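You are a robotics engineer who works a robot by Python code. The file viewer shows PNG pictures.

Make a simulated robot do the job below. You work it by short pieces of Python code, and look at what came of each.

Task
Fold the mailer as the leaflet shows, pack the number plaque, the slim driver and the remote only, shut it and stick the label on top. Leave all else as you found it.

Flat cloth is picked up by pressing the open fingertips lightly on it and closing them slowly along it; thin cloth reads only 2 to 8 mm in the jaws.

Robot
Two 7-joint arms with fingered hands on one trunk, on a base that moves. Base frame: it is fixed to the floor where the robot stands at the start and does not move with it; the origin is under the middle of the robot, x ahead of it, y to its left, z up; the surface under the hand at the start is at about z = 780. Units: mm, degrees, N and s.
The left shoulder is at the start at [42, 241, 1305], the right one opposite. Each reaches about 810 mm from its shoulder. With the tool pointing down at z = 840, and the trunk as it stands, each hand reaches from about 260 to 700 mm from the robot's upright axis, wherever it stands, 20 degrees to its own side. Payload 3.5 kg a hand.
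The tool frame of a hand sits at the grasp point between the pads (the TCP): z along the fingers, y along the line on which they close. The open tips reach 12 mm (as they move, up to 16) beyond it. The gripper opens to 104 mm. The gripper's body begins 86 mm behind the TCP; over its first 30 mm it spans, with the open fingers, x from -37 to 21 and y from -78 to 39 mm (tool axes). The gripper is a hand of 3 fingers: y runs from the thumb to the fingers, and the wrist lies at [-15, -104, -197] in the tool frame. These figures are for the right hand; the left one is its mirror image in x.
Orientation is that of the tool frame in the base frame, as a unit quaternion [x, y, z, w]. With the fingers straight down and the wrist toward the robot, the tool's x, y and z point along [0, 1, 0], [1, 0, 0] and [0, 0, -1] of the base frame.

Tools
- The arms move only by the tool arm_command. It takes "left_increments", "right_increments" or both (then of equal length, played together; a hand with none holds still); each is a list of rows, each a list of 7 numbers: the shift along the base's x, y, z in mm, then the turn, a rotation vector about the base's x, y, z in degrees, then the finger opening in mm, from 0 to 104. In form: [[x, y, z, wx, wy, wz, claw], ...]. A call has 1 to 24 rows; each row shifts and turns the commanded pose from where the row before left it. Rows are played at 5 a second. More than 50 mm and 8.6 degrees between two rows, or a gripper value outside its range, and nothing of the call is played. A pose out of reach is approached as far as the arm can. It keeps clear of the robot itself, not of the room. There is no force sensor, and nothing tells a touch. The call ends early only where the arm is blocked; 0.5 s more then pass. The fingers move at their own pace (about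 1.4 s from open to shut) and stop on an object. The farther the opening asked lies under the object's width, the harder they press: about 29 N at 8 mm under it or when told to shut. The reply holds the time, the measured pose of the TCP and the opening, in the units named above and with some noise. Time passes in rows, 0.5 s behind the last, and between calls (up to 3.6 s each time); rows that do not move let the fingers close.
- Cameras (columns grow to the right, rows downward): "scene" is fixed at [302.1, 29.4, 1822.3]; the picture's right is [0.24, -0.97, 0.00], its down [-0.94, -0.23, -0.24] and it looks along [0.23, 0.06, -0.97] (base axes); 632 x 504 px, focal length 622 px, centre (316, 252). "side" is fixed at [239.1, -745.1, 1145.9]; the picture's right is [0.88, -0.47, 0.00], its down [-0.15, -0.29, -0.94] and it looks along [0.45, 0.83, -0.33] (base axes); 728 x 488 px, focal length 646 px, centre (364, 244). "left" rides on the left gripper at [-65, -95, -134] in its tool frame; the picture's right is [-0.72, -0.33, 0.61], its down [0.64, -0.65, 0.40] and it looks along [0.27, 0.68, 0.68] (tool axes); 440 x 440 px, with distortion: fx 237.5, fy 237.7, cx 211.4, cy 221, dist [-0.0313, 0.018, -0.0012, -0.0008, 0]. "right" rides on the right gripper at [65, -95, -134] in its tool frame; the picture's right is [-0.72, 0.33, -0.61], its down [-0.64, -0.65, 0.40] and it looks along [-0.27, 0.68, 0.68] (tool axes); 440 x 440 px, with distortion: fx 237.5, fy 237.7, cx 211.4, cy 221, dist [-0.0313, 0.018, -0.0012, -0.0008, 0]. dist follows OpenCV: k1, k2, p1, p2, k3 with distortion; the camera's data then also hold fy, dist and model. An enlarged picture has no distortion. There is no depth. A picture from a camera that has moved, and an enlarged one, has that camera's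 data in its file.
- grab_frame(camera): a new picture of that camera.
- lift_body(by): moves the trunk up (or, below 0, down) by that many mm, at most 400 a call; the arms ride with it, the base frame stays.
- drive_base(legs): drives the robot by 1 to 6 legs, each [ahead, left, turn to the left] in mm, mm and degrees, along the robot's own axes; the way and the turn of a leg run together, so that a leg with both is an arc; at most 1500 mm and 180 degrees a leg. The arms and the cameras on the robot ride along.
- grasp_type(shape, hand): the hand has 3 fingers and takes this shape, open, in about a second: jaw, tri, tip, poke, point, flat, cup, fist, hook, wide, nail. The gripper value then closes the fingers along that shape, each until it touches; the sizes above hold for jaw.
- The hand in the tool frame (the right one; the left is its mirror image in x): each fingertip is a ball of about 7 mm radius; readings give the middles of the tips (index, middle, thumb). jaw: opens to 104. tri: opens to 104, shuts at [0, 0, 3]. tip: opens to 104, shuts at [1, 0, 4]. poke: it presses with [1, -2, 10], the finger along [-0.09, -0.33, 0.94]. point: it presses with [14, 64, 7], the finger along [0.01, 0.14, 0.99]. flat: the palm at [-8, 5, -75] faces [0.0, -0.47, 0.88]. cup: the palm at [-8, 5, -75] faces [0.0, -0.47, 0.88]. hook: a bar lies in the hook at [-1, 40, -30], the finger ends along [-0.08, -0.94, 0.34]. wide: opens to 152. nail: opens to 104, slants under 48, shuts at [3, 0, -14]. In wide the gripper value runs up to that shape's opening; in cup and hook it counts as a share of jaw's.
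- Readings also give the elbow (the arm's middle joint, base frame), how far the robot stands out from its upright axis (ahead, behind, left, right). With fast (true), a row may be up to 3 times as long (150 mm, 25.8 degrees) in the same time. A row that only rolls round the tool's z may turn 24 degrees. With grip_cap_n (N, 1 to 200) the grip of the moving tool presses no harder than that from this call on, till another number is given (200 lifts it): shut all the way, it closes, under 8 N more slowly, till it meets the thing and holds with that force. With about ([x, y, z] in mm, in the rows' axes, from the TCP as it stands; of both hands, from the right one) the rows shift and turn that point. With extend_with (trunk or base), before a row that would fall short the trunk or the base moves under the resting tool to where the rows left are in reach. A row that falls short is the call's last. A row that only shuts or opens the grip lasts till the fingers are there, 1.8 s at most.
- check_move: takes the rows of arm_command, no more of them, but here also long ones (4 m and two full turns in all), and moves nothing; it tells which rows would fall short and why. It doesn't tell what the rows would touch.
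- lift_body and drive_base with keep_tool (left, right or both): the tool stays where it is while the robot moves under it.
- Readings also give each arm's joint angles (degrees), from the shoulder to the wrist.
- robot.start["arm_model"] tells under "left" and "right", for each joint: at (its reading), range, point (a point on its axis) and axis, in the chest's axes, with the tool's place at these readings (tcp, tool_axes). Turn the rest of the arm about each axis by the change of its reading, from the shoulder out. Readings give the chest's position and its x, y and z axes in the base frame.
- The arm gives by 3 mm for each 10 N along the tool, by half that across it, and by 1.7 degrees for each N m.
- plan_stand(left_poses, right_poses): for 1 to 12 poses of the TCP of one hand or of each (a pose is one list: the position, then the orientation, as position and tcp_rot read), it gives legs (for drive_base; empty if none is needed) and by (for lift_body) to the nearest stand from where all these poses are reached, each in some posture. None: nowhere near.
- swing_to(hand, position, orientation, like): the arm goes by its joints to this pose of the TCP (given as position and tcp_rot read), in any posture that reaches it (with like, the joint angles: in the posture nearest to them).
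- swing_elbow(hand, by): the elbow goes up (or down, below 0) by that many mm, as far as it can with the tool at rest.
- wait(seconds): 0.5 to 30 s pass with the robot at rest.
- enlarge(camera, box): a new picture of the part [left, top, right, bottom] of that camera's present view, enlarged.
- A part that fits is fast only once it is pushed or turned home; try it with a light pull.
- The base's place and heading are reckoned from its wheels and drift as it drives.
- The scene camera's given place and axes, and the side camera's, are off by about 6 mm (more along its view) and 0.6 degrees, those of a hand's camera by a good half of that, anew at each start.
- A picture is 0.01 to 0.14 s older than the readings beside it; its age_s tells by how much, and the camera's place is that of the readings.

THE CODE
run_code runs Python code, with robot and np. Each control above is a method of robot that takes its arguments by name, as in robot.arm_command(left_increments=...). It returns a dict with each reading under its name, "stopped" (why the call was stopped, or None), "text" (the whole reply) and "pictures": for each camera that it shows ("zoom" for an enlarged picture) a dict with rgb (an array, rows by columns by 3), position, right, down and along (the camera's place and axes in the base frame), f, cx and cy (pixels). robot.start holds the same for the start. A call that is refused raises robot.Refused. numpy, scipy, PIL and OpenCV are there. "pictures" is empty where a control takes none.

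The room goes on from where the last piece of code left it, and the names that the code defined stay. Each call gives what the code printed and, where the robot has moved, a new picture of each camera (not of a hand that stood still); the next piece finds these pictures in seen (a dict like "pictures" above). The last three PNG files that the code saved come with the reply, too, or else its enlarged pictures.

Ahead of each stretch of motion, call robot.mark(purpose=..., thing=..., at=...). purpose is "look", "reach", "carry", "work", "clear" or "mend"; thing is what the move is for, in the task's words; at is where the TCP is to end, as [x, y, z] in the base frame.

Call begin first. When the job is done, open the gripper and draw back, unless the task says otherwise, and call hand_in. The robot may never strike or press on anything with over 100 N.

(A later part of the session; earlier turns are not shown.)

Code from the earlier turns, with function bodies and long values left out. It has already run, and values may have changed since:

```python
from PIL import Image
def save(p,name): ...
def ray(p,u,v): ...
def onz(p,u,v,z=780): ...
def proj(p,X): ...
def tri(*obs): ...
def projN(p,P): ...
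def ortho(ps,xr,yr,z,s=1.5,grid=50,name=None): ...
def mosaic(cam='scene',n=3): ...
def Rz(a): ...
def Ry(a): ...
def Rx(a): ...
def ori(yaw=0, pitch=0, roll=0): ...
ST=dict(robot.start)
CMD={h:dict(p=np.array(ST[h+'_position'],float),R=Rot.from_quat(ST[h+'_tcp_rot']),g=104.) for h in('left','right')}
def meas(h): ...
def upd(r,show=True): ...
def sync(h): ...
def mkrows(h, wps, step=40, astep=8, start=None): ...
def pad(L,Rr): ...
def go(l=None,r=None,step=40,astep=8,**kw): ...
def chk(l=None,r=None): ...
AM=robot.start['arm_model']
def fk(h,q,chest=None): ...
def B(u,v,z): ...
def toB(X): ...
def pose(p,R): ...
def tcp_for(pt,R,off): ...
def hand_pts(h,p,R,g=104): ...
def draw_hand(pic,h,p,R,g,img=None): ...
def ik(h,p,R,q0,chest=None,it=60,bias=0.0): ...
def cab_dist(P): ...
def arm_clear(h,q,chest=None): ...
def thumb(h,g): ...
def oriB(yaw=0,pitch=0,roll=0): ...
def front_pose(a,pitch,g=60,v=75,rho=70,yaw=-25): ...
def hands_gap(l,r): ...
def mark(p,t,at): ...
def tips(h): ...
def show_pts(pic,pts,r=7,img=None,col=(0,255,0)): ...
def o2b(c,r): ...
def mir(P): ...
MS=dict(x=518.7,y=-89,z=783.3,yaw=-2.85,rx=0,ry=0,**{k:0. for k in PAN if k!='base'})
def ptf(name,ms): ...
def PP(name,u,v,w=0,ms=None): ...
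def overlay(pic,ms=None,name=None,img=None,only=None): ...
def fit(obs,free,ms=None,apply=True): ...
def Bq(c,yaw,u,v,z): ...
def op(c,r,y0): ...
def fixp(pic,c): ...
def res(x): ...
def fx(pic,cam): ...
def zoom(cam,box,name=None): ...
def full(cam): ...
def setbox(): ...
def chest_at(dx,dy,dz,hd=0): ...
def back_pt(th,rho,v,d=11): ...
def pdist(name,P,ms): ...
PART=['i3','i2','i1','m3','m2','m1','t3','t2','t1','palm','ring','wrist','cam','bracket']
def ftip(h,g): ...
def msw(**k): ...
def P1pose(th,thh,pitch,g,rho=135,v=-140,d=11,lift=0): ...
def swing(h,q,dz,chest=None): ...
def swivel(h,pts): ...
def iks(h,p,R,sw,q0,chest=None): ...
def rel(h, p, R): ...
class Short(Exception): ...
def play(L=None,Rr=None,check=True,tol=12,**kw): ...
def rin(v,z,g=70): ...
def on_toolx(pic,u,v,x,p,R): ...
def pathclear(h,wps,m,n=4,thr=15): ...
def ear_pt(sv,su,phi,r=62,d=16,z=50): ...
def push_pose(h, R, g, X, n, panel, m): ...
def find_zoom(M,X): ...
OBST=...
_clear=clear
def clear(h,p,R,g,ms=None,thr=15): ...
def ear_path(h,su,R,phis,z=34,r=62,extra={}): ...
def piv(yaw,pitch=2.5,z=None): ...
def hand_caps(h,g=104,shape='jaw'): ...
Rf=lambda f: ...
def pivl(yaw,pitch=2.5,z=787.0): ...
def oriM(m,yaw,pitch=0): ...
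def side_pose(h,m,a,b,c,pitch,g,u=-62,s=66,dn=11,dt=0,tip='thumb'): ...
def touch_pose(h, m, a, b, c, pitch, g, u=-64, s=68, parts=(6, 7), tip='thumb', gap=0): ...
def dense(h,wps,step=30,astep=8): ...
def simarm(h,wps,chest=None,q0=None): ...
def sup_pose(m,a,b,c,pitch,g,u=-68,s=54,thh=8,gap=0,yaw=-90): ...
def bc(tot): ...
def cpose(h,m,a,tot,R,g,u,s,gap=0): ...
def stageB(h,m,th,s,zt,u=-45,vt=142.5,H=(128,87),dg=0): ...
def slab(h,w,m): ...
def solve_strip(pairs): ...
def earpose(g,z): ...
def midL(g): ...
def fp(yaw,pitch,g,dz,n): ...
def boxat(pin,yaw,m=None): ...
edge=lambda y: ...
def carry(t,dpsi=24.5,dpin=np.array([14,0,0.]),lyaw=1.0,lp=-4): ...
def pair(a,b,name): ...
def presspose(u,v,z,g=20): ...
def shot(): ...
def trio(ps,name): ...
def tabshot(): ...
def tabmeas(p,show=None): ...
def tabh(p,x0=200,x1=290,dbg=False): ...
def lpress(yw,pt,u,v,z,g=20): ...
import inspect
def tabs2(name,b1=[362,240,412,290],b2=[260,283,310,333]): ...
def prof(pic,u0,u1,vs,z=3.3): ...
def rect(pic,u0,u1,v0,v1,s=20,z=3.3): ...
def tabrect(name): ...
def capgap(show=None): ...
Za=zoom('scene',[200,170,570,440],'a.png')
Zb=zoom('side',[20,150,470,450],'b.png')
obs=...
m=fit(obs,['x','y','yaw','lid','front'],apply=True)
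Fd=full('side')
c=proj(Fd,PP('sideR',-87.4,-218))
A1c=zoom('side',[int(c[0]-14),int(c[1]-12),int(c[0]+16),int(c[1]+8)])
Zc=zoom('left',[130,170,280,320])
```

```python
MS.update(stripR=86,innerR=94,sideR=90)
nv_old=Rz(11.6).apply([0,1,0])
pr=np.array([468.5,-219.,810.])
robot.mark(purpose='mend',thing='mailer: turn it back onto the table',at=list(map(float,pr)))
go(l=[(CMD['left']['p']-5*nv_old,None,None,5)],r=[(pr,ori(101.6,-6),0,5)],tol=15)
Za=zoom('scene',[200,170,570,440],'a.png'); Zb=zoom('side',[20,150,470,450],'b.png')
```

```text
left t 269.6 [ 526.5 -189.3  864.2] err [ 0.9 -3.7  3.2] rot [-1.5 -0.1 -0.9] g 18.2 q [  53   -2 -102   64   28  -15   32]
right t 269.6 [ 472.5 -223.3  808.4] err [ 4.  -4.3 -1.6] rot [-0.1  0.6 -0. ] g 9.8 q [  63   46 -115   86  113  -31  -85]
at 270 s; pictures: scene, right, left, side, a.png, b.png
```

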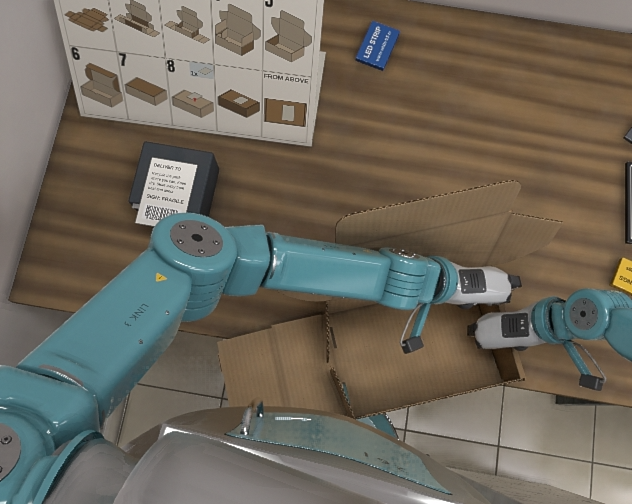

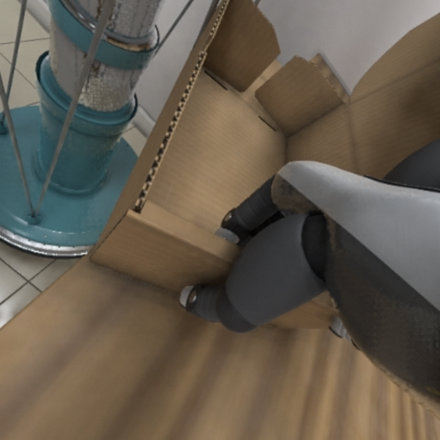

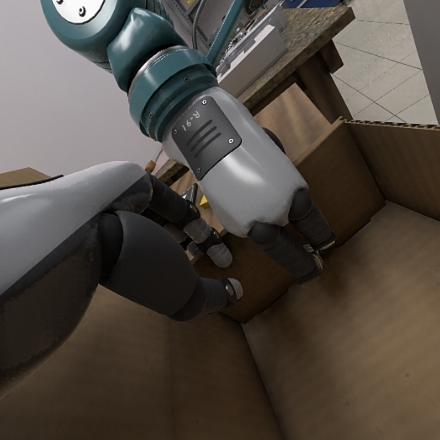

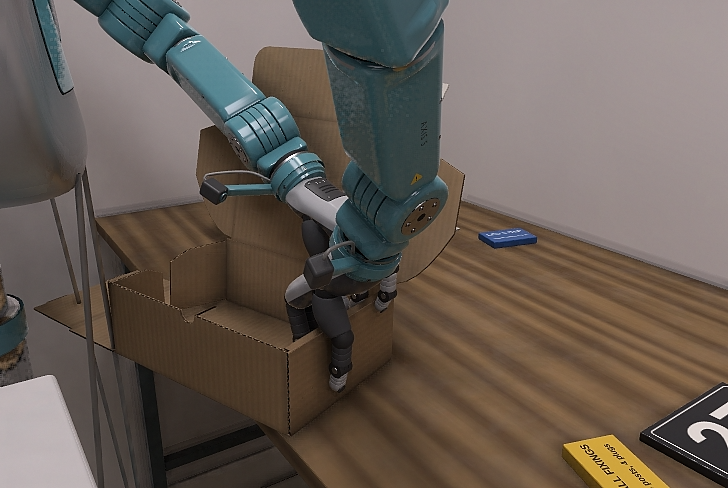

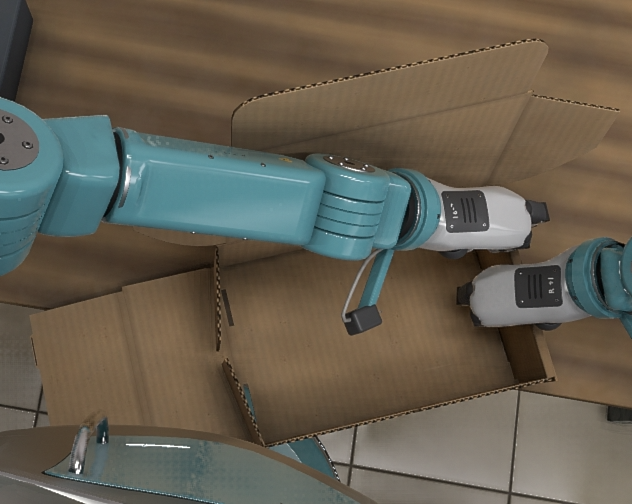

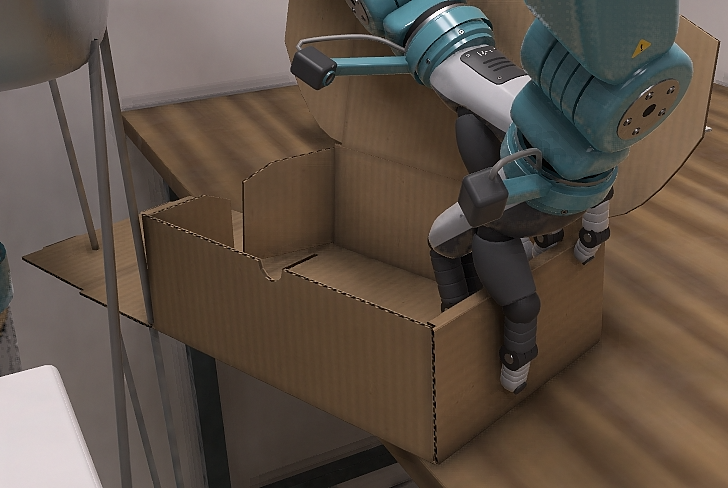

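```python
pl=CMD['left']['p']+np.array([0,0,32.])+4*nv_old
robot.mark(purpose='clear',thing='mailer: left hand off the right wall',at=list(map(float,pl)))
go(l=[(pl,None,None,4)],r=[(CMD['right']['p']+np.array([0,0,-3.]),None,0,1)],tol=15)
Za=zoom('scene',[200,170,570,440],'a.png'); Zb=zoom('side',[20,150,470,450],'b.png')
```

```text
left t 271.1 [ 521.4 -182.4  883.1] err [-3.3 -0.7 -9.9] rot [ 0.3  0.5 -0.8] g 17.9 q [  55    0 -101   71   30  -21   32]
right t 271.1 [ 475.3 -216.9  815.2] err [6.8 2.1 8.2] rot [ 0.4 -0.   0.1] g 3.5 q [  64   46 -115   87  112  -31  -84]
at 271 s; pictures: scene, right, left, side, a.png, b.png
```

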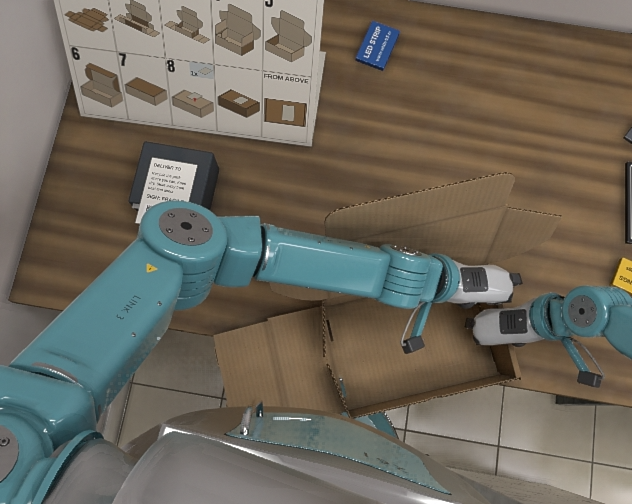

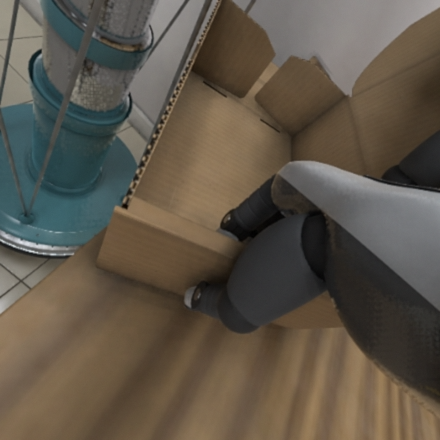

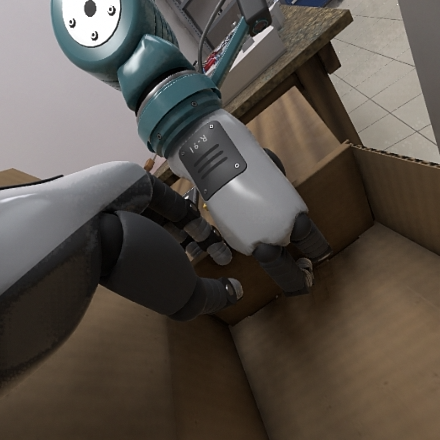

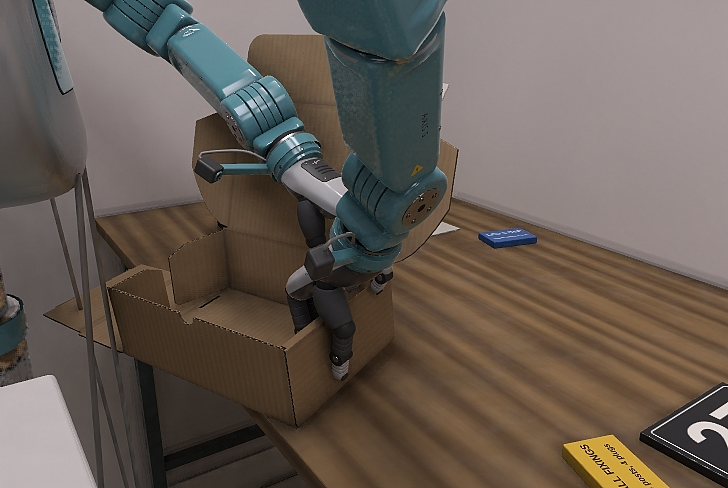

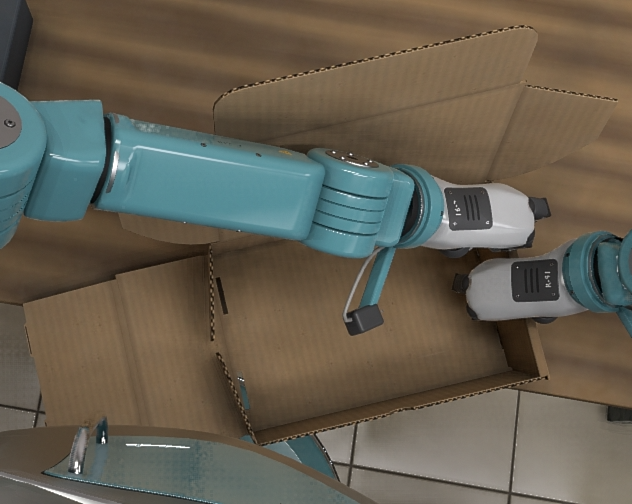

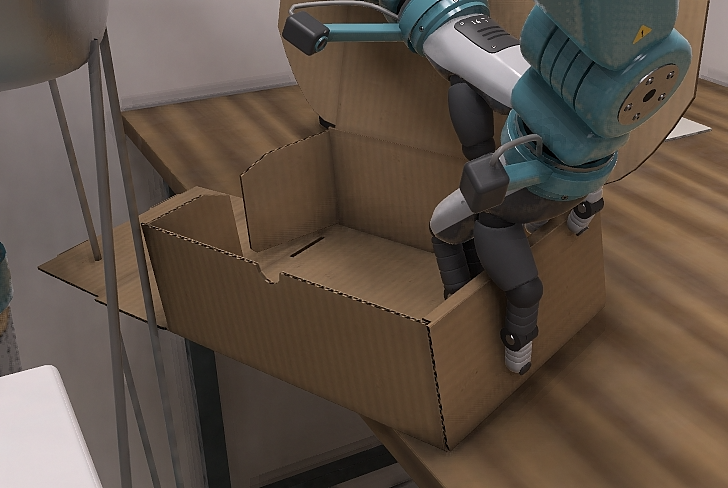

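```python
print(ST['left_fingertips'],ST['right_fingertips'])
print([toB(t) for t in tips('left')],[toB(t) for t in tips('right')])
Zc=zoom('left',[160,170,380,390]); Image.fromarray(np.clip(Zc['rgb'].astype(float)*1.9,0,255).astype(np.uint8)).resize((880,880)).save('c.png')
Zd=zoom('right',[170,160,330,320]); Image.fromarray(np.clip(Zd['rgb'].astype(float)*1.5,0,255).astype(np.uint8)).resize((880,880)).save('b.png')
```

```text
[[-5.9, 8.0, 2.3], [12.7, 25.3, 6.6], [0.1, -18.2, 3.4]] [[5.0, -2.4, 1.3], [-14.2, 3.1, 3.7], [-3.5, -19.4, 2.2]]
[array([  38.2, -114.4,  102.9]), array([  55., -134.,  103.]), array([ 46.5, -90. ,  95.2])] [array([ -17.2, -118.5,   34.1]), array([   2.7, -118.2,   31.2]), array([ -13.2, -137.1,   34.9])]
at 271 s; pictures: c.png, b.png
```

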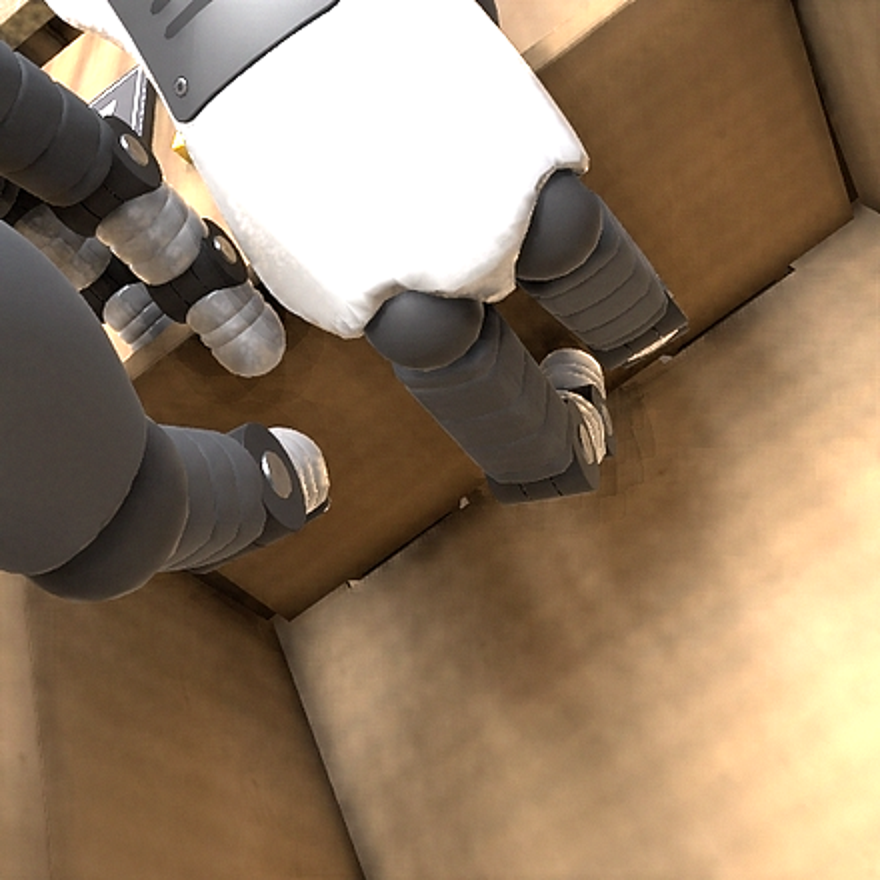

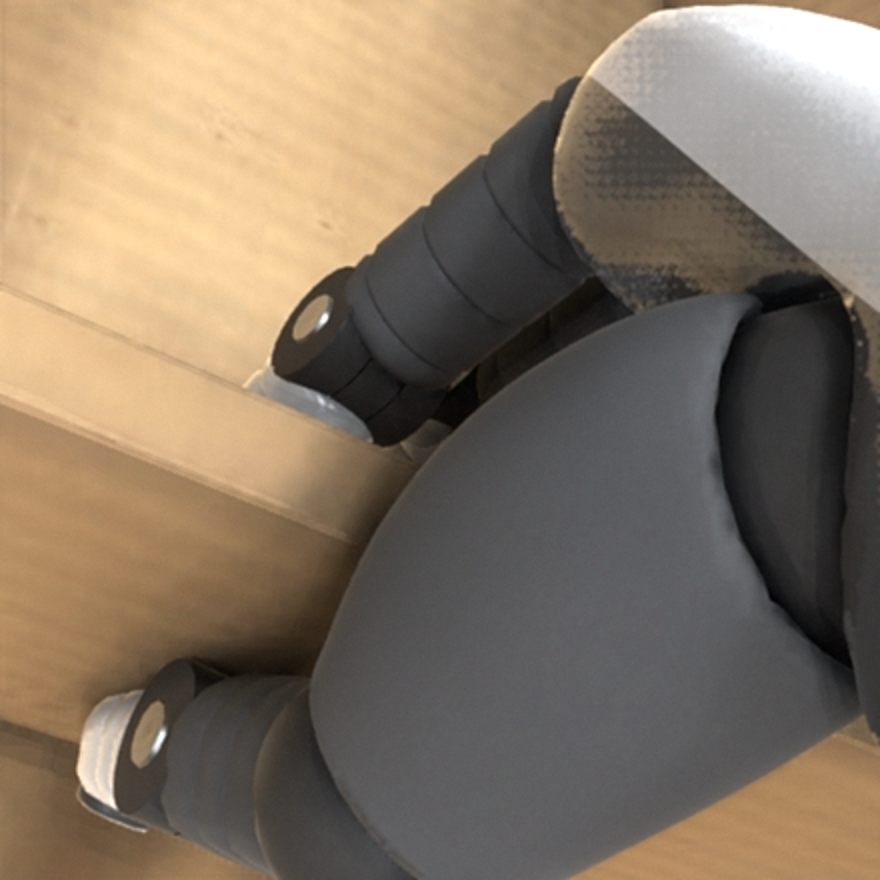

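```python
pl=CMD['left']['p']+np.array([0,0,-29.])
robot.mark(purpose='mend',thing='mailer: set it down and free the left fingers',at=list(map(float,pl)))
go(l=[(pl,None,None,4)],tol=15)
go(l=[(pl+6*Rz(26).apply([0,1,0]),None,0,5)],tol=15,grip_cap_n=3)
print(ST['left_fingertips'],ST['right_fingertips'])
Za=zoom('scene',[200,170,570,440],'a.png'); Zb=zoom('side',[20,150,470,450],'b.png')
Zc=zoom('left',[160,170,380,390]); Image.fromarray(np.clip(Zc['rgb'].astype(float)*1.9,0,255).astype(np.uint8)).resize((880,880)).save('c.png')
```

```text
left t 272.4 [ 525.1 -184.5  866.9] err [ 0.4 -2.8  2.9] rot [-1.   0.  -0.4] g 18.9 q [  53   -1 -101   66   28  -16   32]
right t 272.4 [ 470.6 -220.7  807. ] err [ 2.1 -1.7 -0. ] rot [ 0.1  0.7 -0. ] g 2.9 q [  62   46 -115   85  113  -31  -85]
left t 273.7 [ 524.  -180.3  866.9] err [ 1.9 -4.   2.9] rot [-1.1 -0.2 -0.2] g 6.6 q [  51    0 -100   68   26  -17   32]
right t 273.7 [ 470.3 -218.8  808.3] err [1.8 0.2 1.3] rot [0.4 0.9 0.2] g 2.9 q [  62   46 -115   86  113  -31  -85]
[[-6.5, 4.4, 2.9], [10.9, 25.1, 6.0], [0.2, -6.9, 2.7]] [[5.0, -2.4, 1.3], [-14.5, 4.1, 4.0], [-5.0, -17.0, 2.3]]
at 275 s; pictures: scene, right, left, side, a.png, b.png, c.png
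```

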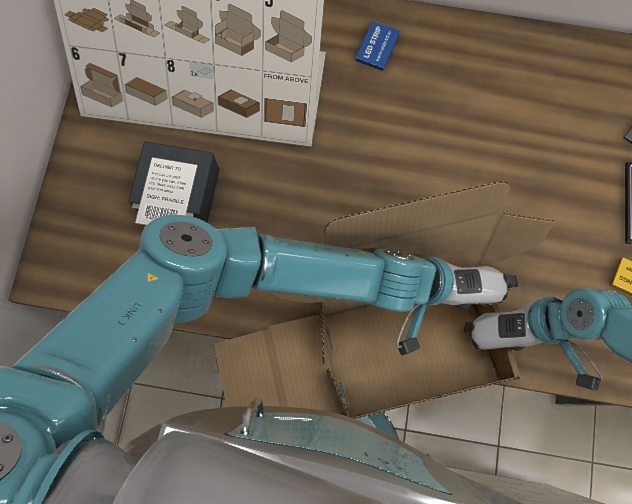

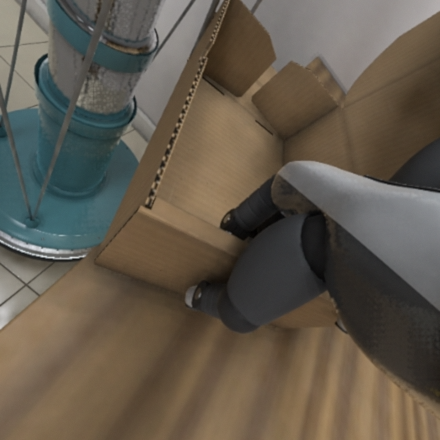

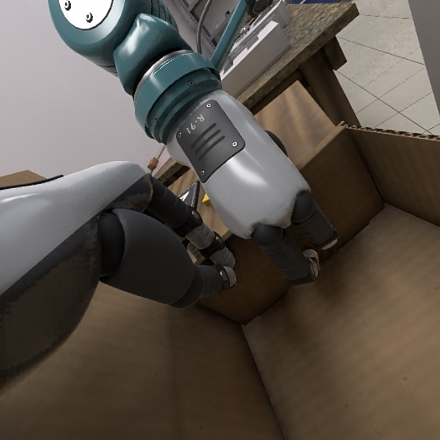

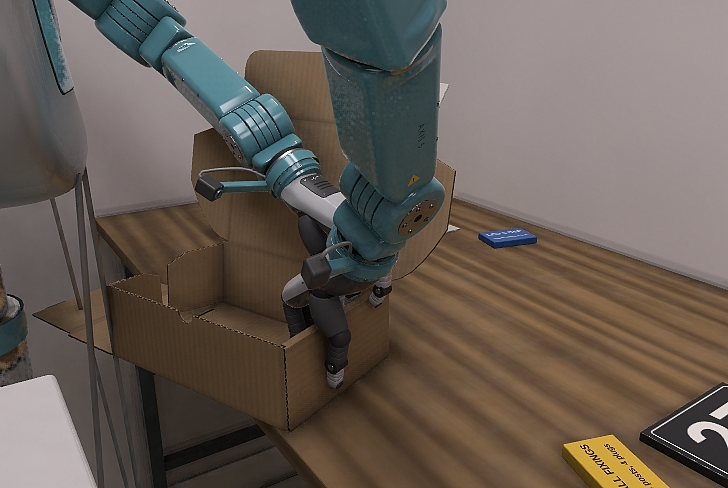

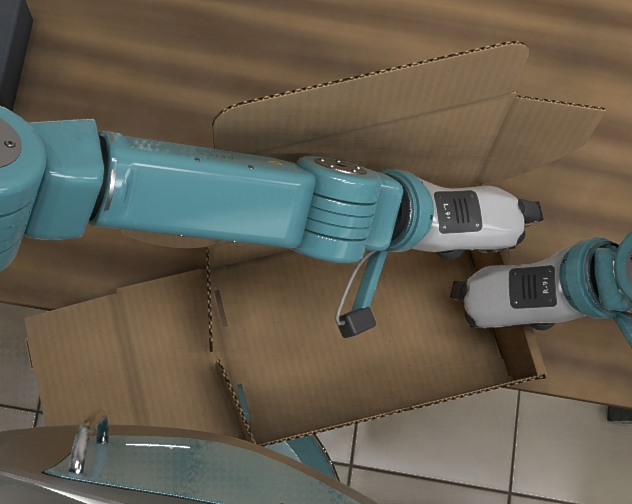

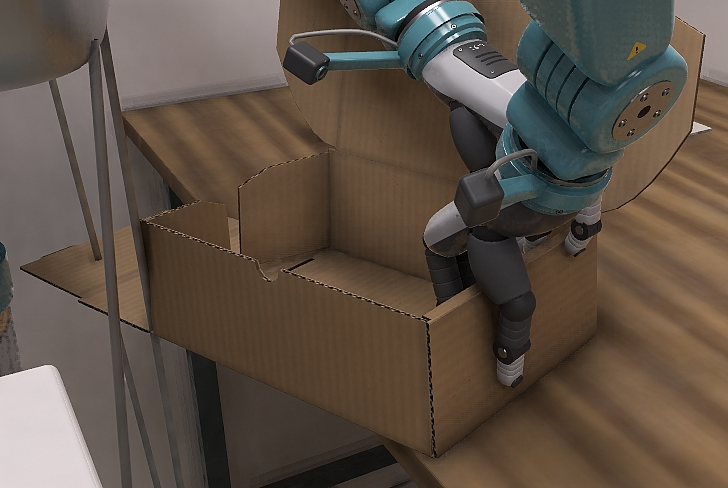

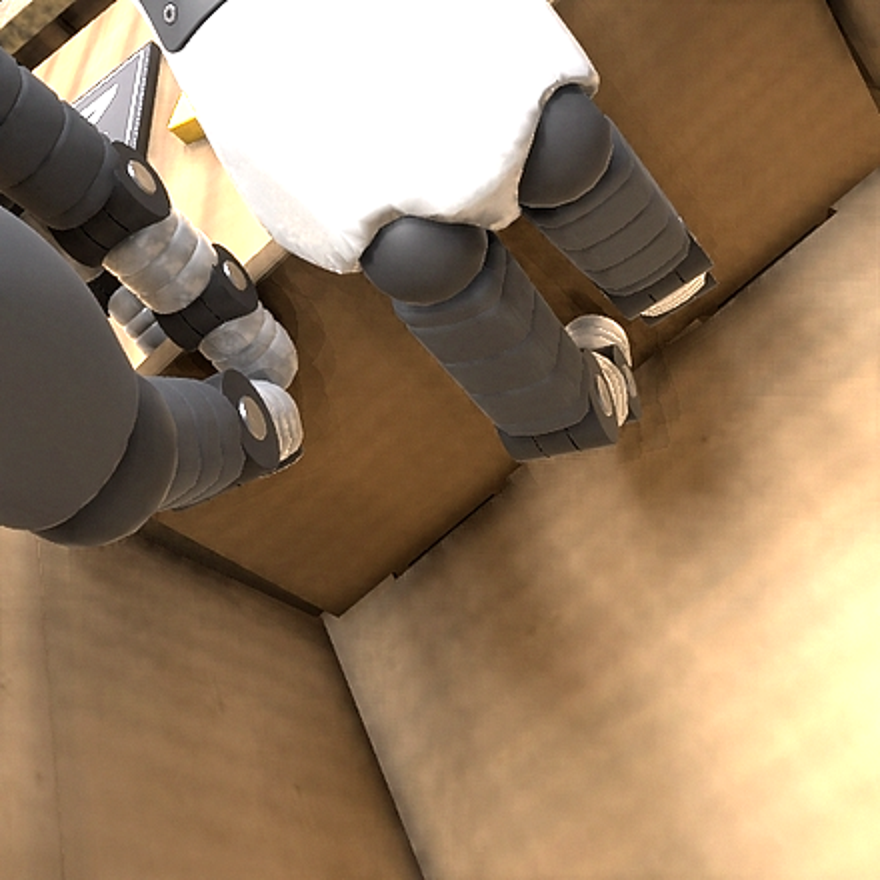

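```python
pl=CMD['left']['p']+np.array([0,0,26.])-2*Rz(26).apply([0,1,0])
robot.mark(purpose='clear',thing='mailer: left hand off the right wall',at=list(map(float,pl)))
go(l=[(pl,None,0,4)],tol=15)
print(ST['left_fingertips'],ST['right_fingertips'])
Za=zoom('scene',[200,170,570,440],'a.png'); Zb=zoom('side',[20,150,470,450],'b.png')
```

```text
left t 276.0 [ 523.1 -179.5  890.5] err [ 0.1 -1.4  0.5] rot [-0.8 -0.1  0.1] g 0.7 q [ 53   2 -98  74  27 -22  32]
right t 276.0 [ 470.5 -218.8  807.9] err [2.  0.2 0.9] rot [0.3 0.9 0.2] g 2.9 q [  62   46 -114   85  113  -31  -85]
[[-6.0, 4.5, 3.9], [11.7, 14.1, 1.9], [-0.5, -5.2, 3.7]] [[4.9, -1.1, 0.6], [-14.5, 4.1, 4.0], [-5.0, -17.0, 2.3]]
at 276 s; pictures: scene, left, side, a.png, b.png
```

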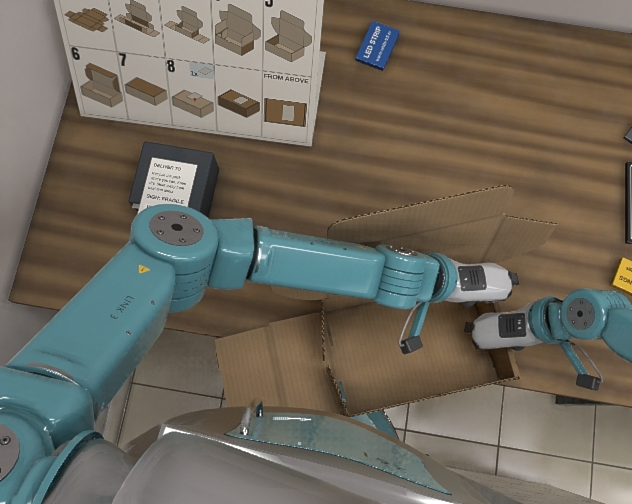

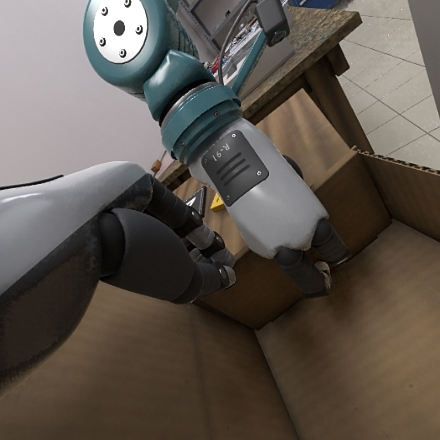

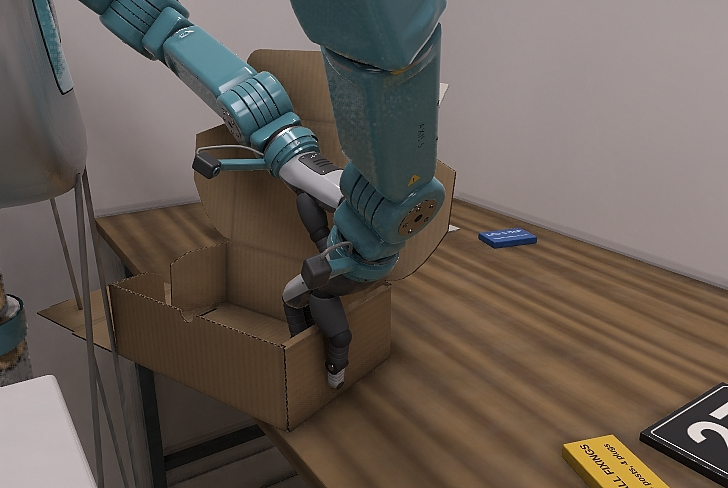

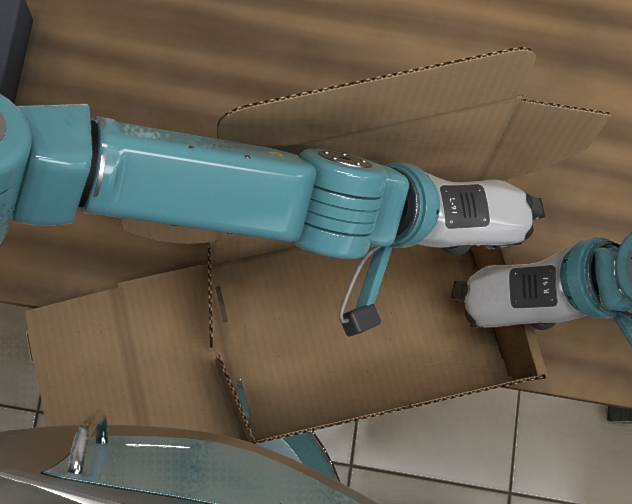

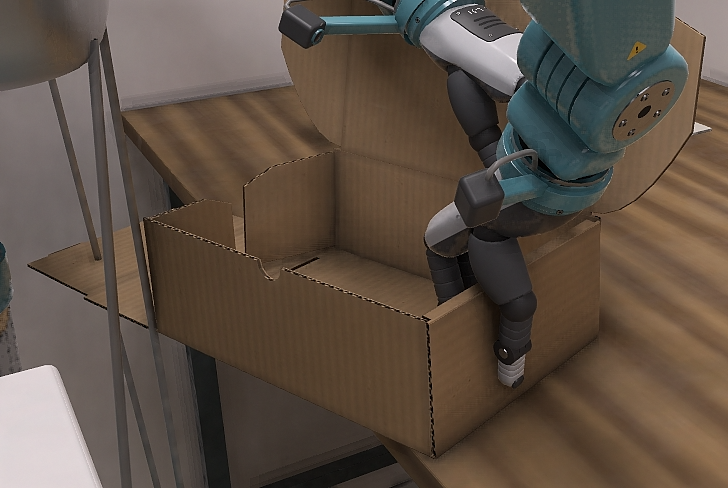

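```python
def desc(w):
    p,R,g=w[:3]; z=R.apply([0,0,1]); y=R.apply([0,1,0])
    return f'p={np.round(p)} z={np.round(z,2)} y={np.round(y,2)} g={g:.0f}'
np.set_printoptions(precision=2,suppress=True)
for k in['LS','roll','ap','W','WB','Wc','Wr','EFR','EBR','EF','EB']:
    print(k)
    for w in globals()[k]: print('   ',desc(w))
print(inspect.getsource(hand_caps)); print(PART); print(OBST); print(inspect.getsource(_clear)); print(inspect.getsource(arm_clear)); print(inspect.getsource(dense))
print(ST['stands out'],ST['chest position'],ST['chest axes'],ST['trunk travel left (down, up)'])
for h in('left','right'): print(AM[h]['range'])
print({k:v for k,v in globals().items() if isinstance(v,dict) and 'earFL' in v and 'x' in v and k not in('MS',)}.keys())
```

```text
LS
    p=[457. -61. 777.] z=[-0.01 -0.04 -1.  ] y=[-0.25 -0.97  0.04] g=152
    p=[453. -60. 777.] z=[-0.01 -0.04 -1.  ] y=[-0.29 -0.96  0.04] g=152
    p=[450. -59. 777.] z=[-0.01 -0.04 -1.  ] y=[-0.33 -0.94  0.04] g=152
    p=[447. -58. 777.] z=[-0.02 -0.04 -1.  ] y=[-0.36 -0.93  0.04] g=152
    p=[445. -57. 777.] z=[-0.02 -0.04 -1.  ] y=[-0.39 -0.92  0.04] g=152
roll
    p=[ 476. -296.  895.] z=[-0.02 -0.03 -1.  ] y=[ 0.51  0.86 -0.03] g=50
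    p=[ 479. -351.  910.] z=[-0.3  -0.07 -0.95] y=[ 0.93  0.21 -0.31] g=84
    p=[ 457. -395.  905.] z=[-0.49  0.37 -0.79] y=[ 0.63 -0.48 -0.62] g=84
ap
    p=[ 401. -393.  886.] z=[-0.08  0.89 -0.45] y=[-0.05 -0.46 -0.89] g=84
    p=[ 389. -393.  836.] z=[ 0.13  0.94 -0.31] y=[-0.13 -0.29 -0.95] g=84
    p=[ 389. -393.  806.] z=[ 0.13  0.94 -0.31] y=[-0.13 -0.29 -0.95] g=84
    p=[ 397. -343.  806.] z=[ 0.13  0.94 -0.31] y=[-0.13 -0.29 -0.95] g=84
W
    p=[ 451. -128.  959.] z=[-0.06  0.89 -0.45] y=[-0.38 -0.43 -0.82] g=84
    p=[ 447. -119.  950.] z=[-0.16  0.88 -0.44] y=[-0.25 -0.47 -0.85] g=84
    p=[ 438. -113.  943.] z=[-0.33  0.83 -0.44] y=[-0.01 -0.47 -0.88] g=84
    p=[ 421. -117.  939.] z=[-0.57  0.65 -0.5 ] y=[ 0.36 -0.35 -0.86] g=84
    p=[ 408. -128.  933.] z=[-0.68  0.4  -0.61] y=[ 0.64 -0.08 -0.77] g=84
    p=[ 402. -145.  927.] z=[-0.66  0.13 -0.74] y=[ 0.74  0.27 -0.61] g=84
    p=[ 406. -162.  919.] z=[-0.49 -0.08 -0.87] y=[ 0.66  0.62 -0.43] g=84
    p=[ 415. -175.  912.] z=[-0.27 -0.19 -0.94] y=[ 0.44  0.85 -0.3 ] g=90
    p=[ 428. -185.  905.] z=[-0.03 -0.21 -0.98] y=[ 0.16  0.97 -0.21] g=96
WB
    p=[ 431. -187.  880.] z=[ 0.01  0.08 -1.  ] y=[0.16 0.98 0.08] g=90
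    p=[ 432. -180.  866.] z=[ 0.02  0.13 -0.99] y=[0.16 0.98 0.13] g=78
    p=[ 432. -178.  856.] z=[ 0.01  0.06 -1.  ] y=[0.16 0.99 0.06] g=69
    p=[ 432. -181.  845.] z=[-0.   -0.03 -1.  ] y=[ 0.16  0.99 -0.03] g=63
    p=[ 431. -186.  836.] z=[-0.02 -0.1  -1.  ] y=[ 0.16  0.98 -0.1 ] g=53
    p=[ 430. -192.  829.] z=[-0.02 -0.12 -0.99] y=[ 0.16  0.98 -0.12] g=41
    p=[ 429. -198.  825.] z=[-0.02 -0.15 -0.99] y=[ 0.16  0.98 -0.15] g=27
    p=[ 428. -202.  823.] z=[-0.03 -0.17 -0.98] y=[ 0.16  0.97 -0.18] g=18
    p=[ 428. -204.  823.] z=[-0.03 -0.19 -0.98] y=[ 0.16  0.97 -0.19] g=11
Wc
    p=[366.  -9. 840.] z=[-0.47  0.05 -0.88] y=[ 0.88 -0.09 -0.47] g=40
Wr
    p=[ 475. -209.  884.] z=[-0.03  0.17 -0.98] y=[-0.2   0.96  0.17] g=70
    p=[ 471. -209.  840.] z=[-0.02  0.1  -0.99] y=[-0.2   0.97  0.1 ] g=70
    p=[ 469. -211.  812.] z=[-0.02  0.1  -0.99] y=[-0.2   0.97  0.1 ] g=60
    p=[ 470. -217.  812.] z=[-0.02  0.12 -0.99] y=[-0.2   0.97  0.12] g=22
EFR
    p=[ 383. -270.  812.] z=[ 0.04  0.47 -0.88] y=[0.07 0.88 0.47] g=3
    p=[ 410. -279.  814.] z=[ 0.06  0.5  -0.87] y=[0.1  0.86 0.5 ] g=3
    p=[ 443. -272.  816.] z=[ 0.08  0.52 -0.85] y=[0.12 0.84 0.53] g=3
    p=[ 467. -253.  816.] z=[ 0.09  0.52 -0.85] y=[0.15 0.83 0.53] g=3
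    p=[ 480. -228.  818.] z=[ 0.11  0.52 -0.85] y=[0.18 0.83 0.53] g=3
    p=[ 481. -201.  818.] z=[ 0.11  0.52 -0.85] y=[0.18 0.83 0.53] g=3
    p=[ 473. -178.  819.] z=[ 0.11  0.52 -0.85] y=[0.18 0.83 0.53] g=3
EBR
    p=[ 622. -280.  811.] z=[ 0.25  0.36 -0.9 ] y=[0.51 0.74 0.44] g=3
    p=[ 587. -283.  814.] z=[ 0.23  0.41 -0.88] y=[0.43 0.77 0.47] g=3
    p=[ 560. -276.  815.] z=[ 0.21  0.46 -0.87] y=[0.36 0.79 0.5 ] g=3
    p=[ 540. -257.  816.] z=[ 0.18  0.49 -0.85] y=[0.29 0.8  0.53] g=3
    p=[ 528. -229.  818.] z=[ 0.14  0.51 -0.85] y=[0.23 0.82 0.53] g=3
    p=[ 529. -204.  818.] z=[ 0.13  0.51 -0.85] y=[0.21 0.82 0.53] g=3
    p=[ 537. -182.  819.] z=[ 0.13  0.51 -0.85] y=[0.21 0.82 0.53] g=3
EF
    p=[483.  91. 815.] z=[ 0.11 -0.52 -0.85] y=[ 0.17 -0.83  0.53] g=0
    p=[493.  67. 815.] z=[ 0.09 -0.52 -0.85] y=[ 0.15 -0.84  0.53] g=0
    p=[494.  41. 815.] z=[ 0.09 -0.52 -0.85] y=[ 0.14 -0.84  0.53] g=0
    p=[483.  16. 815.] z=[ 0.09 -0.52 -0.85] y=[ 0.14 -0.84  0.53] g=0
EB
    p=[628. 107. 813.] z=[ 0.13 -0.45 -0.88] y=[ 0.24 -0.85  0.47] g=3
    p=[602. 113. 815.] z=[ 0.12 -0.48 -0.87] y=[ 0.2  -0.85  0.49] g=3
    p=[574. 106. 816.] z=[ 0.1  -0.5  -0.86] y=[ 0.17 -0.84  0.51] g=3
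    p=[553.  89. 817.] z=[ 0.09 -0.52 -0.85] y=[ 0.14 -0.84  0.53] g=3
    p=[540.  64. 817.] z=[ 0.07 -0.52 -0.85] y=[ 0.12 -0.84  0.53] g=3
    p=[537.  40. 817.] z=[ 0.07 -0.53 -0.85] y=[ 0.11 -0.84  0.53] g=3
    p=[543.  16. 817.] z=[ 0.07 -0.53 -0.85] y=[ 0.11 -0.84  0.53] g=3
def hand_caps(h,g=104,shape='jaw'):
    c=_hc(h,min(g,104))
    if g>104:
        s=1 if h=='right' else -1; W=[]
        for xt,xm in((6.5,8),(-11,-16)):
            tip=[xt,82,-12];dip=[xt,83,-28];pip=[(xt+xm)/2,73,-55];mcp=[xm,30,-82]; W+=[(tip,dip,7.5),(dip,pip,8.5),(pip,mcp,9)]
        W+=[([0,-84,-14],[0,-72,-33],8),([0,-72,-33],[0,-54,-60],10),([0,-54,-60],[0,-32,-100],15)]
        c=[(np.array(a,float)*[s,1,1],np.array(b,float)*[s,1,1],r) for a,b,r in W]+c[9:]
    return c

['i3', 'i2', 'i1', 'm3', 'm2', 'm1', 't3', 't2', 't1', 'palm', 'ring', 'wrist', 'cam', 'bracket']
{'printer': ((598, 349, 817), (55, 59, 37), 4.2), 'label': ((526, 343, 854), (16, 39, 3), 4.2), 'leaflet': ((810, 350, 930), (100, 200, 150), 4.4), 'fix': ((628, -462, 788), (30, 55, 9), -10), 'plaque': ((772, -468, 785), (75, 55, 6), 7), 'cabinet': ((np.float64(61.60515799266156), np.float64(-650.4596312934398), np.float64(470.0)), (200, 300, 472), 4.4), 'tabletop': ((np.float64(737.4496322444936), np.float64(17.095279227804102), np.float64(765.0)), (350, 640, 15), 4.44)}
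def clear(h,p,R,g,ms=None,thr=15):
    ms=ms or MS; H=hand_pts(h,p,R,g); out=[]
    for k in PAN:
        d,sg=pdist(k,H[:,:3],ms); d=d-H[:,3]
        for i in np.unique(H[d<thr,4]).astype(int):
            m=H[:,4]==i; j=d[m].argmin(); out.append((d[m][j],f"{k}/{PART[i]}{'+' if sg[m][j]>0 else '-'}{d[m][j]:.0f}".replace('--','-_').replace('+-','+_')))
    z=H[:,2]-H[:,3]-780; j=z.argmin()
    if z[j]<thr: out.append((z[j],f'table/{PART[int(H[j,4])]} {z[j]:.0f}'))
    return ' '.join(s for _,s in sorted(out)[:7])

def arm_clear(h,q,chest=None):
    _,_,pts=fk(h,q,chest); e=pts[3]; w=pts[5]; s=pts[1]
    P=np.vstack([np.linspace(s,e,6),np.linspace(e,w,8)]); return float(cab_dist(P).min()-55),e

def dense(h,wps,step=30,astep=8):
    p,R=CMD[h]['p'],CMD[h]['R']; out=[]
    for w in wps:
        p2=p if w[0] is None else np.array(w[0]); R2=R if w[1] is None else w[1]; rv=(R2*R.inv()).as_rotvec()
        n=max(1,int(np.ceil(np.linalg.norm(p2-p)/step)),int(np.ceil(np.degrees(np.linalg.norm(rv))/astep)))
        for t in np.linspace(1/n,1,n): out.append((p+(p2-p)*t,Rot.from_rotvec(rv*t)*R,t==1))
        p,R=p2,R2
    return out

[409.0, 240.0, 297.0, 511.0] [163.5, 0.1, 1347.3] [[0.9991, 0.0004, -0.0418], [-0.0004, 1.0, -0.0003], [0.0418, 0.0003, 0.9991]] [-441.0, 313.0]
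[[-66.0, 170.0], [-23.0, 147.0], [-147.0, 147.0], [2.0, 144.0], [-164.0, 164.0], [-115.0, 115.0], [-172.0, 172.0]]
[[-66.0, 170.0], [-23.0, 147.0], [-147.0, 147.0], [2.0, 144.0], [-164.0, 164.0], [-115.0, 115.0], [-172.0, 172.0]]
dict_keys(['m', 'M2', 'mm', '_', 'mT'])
at 276 s; pictures: none, as the robot has not moved
```

```python
obs=[(Za,(545,377),('sideR',-87.4,-218)),(Za,(254,442),('front',-174.7,131)),(Za,(26,310),('innerL',83,314.5)),(Za,(118,283),('sideL',87.4,221.5)),(Za,(522,97),('lid',344,-122.5)),
(Zb,(435,457),('base',-88,-133,-1)),(Zb,(598,337),('base',88,-133,-1)),(Zb,(426,318),('sideR',-87.4,-218)),(Zb,(143,219),('front',-174.7,131)),(Zb,(26,265),('innerL',-83,314.5)),(Zb,(83,299),('sideL',-87.4,221.5)),(Zb,(335,248),('base',87,131))]
m=fit(obs,['x','y','yaw','lid','front']); setbox()
obs=[(Za,(212,347),('earBL',156.4,212.5)),(Zb,(245,187),('earBL',156.4,212.5)),(Za,(218,356),('earFL',-156.4,212.5)),(Zb,(232,205),('earFL',-156.4,212.5))]
fit(obs,['earFL','earBL'])
print([toB(t) for t in tips('right')])
pin=np.mean([(tips('right')[0]+tips('right')[1])/2,tips('right')[2]],axis=0); print(pin,toB(pin))
print(clear('left',*meas('left'),0))
def rotbox(m,pin,d,sh=(0,0)):
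    m=dict(m); c=pin+Rz(d).apply(np.array([m['x'],m['y'],pin[2]])-pin); m.update(x=c[0]+sh[0],y=c[1]+sh[1],yaw=m['yaw']+d); return m
for d in(-12,-14,-16):
    mt=rotbox(MS,pin,d); print(d,round(mt['x']),round(mt['y']),[round(float(PP('base',u,v,0,mt)[0]-edge(PP('base',u,v,0,mt)[1]))) for u,v in((-83,315),(-83,290),(-88,133),(-88,-133))])
```

```text
{'x': 434.9, 'y': -102.2, 'yaw': 26.9, 'lid': -16.0, 'front': 91.6} res mm [0.1  0.75 1.29 1.12 0.8  0.51 1.42 2.14 1.27 2.36 2.23 0.99]
{'earFL': 81.5, 'earBL': 78.2} res mm [ 2.58 12.4   1.85  2.39]
[array([ -26.14, -119.91,   27.48]), array([  -6.2 , -120.28,   23.32]), array([ -20.75, -137.93,   27.19])]
[ 476.9  -225.57  806.29] [ -18.46 -129.01   26.29]
stripR/m3-8 stripR/i3-9 tuck/wrist+9 lid/wrist+9 innerR/m3-11 innerR/i3-11 lid/ring+11
-12 462 -96 [-73, -68, -45, 4]
-14 466 -96 [-58, -54, -36, 3]
-16 471 -95 [-43, -40, -27, 3]
at 276 s; pictures: none, as the robot has not moved
```

```python
mt=rotbox(MS,pin,-15.5); mt.update(lid=-10)
def Bm(m,u,v,z): return PP('base',u,v,z-3.3,m)
def earang(h,w,m,nm):
    H=hand_pts(h,*w[:3]); best=None
    for a in np.arange(175,70,-1.):
        mm=dict(m); mm[nm]=a; d,sg=pdist(nm,H[:,:3],mm)
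        if (d-H[:,3]).min()<0.4: return a,PART[int(H[(d-H[:,3]).argmin(),4])]
    return None
for g in(60,70):
  for pt in(-20,-10):
    for u in(0,4):
      for v in(110,100,90):
        w=(Bm(mt,u,v,50),oriM(mt,0,pt),g); print(g,pt,u,v,earang('left',w,mt,'earFL'),earang('left',w,mt,'earBL'))
```

```text
60 -20 0 110 (np.float64(124.0), 't3') (np.float64(155.0), 'i1')
60 -20 0 100 (np.float64(132.0), 't3') (np.float64(160.0), 'i1')
60 -20 0 90 (np.float64(138.0), 't3') (np.float64(164.0), 'i1')
60 -20 4 110 (np.float64(122.0), 't3') (np.float64(161.0), 'i1')
60 -20 4 100 (np.float64(129.0), 't3') (np.float64(165.0), 'i1')
60 -20 4 90 (np.float64(136.0), 't3') (np.float64(168.0), 'i1')
60 -10 0 110 (np.float64(125.0), 't3') (np.float64(149.0), 'i1')
60 -10 0 100 (np.float64(133.0), 't3') (np.float64(155.0), 'i1')
60 -10 0 90 (np.float64(139.0), 't3') (np.float64(159.0), 'i1')
60 -10 4 110 (np.float64(122.0), 't3') (np.float64(154.0), 'i1')
60 -10 4 100 (np.float64(130.0), 't3') (np.float64(160.0), 'i1')
60 -10 4 90 (np.float64(137.0), 't3') (np.float64(163.0), 'i1')
70 -20 0 110 (np.float64(127.0), 't3') (np.float64(159.0), 'i1')
70 -20 0 100 (np.float64(135.0), 't3') (np.float64(163.0), 'i1')
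70 -20 0 90 (np.float64(142.0), 't3') (np.float64(167.0), 'i1')
70 -20 4 110 (np.float64(124.0), 't3') (np.float64(165.0), 'i1')
70 -20 4 100 (np.float64(132.0), 't3') (np.float64(169.0), 'i1')
70 -20 4 90 (np.float64(139.0), 't3') (np.float64(171.0), 'i1')
70 -10 0 110 (np.float64(128.0), 't3') (np.float64(153.0), 'i1')
70 -10 0 100 (np.float64(136.0), 't3') (np.float64(158.0), 'i1')
70 -10 0 90 (np.float64(143.0), 't3') (np.float64(162.0), 'i1')
70 -10 4 110 (np.float64(125.0), 't3') (np.float64(158.0), 'i1')
70 -10 4 100 (np.float64(133.0), 't3') (np.float64(163.0), 'i1')
70 -10 4 90 (np.float64(140.0), 't3') (np.float64(166.0), 'i1')
at 276 s; pictures: none, as the robot has not moved
```

```python
print([ (np.round(a),np.round(b),r) for a,b,r in hand_caps('left',50)][:9])
for g in(40,55):
  for pt in(-15,0,):
    for u in(-10,-14,-18):
      for z in(50,62):
        v=102
        w=(Bm(mt,u,v,z),oriM(mt,0,pt),g); print(g,pt,u,z,earang('left',w,mt,'earFL'),earang('left',w,mt,'earBL'))
```

```text
[(array([-6., 32.,  4.]), array([ -6.,  40., -12.]), 7.5), (array([ -6.,  40., -12.]), array([ -7.,  45., -40.]), 8.5), (array([ -7.,  45., -40.]), array([ -8.,  30., -82.]), 9), (array([11., 32.,  4.]), array([ 11.,  40., -12.]), 7.5), (array([ 11.,  40., -12.]), array([ 14.,  45., -40.]), 8.5), (array([ 14.,  45., -40.]), array([ 16.,  30., -82.]), 9), (array([ -0., -32.,   2.]), array([ -0., -31., -20.]), 8), (array([ -0., -31., -20.]), array([ -0., -35., -53.]), 10), (array([ -0., -35., -53.]), array([  -0.,  -32., -100.]), 15)]
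40 -15 -10 50 (np.float64(131.0), 't3') (np.float64(141.0), 'i1')
40 -15 -10 62 (np.float64(131.0), 't3') (np.float64(139.0), 'i1')
40 -15 -14 50 (np.float64(134.0), 't3') (np.float64(138.0), 'i1')
40 -15 -14 62 (np.float64(134.0), 't3') (np.float64(135.0), 'i2')
40 -15 -18 50 (np.float64(137.0), 't3') (np.float64(136.0), 'i1')
40 -15 -18 62 (np.float64(137.0), 't3') (np.float64(132.0), 'i2')
40 0 -10 50 (np.float64(135.0), 't2') (np.float64(133.0), 'i2')
40 0 -10 62 (np.float64(134.0), 't2') (np.float64(130.0), 'i2')
40 0 -14 50 (np.float64(139.0), 't2') (np.float64(130.0), 'i2')
40 0 -14 62 (np.float64(137.0), 't2') (np.float64(128.0), 'i2')
40 0 -18 50 (np.float64(143.0), 't2') (np.float64(128.0), 'i2')
40 0 -18 62 (np.float64(140.0), 't2') (np.float64(126.0), 'i2')
55 -15 -10 50 (np.float64(136.0), 't3') (np.float64(145.0), 'i1')
55 -15 -10 62 (np.float64(137.0), 't3') (np.float64(143.0), 'i1')
55 -15 -14 50 (np.float64(140.0), 't3') (np.float64(142.0), 'i1')
55 -15 -14 62 (np.float64(140.0), 't3') (np.float64(139.0), 'i1')
55 -15 -18 50 (np.float64(144.0), 't3') (np.float64(138.0), 'i1')
55 -15 -18 62 (np.float64(144.0), 't3') (np.float64(136.0), 'i2')
55 0 -10 50 (np.float64(139.0), 't2') (np.float64(136.0), 'i2')
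55 0 -10 62 (np.float64(138.0), 't2') (np.float64(134.0), 'i2')
55 0 -14 50 (np.float64(143.0), 't2') (np.float64(133.0), 'i2')
55 0 -14 62 (np.float64(142.0), 't2') (np.float64(131.0), 'i2')
55 0 -18 50 (np.float64(148.0), 't2') (np.float64(131.0), 'i2')
55 0 -18 62 (np.float64(146.0), 't2') (np.float64(129.0), 'i2')
at 276 s; pictures: none, as the robot has not moved
```

```python
dpsi=-15.5
pR=pin+Rz(dpsi).apply(CMD['right']['p']-pin); RR=Rz(dpsi)*CMD['right']['R']
Lout=[(Bm(mt,30,-85,125),oriM(mt,-80,7),20),(Bm(mt,15,-30,130),oriM(mt,-65,-10),35),(Bm(mt,-20,45,130),oriM(mt,-35,-24),55),(Bm(mt,-16,165,122),oriM(mt,-5,-18),55)]
print('now lid'); pathclear('left',Lout[:1],MS); print('target'); pathclear('left',Lout,mt)
simarm('left',Lout); simarm('right',[(pR,RR,0)])
chk(l=Lout,r=[(pR,RR,0)]);
for w in Lout: print(hands_gap(w,(pR,RR,0)))
```

```text
now lid
   [  43. -106.  114.] stripR/i3-13 stripR/m3-13 tuck/wrist+13 lid/wrist+15 lid/ring+15
target
left [ 515.68 -172.84  905.  ] res 0.0 [  61    0 -103   77   38  -32   32] elbow [ 437.58  210.37 1184.43] cab 350
left [ 490.09 -121.9   910.  ] res 0.1 [  63    0 -101   85   41  -58   45] elbow [ 442.45  212.74 1191.88] cab 345
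left [440.93 -55.31 910.  ] res 0.0 [ 58   6 -97  97  43 -81  73] elbow [ 432.27  241.47 1173.72] cab 345
left [421.08  63.1  902.  ] res 0.0 [ 51  27 -98 119  26 -91 103] elbow [ 392.71  351.22 1157.43] cab 363
right [ 470.56 -216.99  807.  ] res 0.3 [  65   47 -122   90  106  -17  -63] elbow [ 376.41 -443.81 1231.49] cab 195
every row is in reach
left fingertips at the last pose, as now bent (base frame): [[426.0, 56.0, 897.0], [433.0, 74.0, 896.0], [415.0, 61.0, 901.0]]
right fingertips at the last pose, as now bent (base frame): [[466.0, -220.0, 806.0], [485.0, -216.0, 802.0], [474.0, -236.0, 806.0]]
(9, 0, 9)
(16, 1, 9)
(77, 2, 9)
(216, 12, 9)
at 276 s; pictures: scene, side
```

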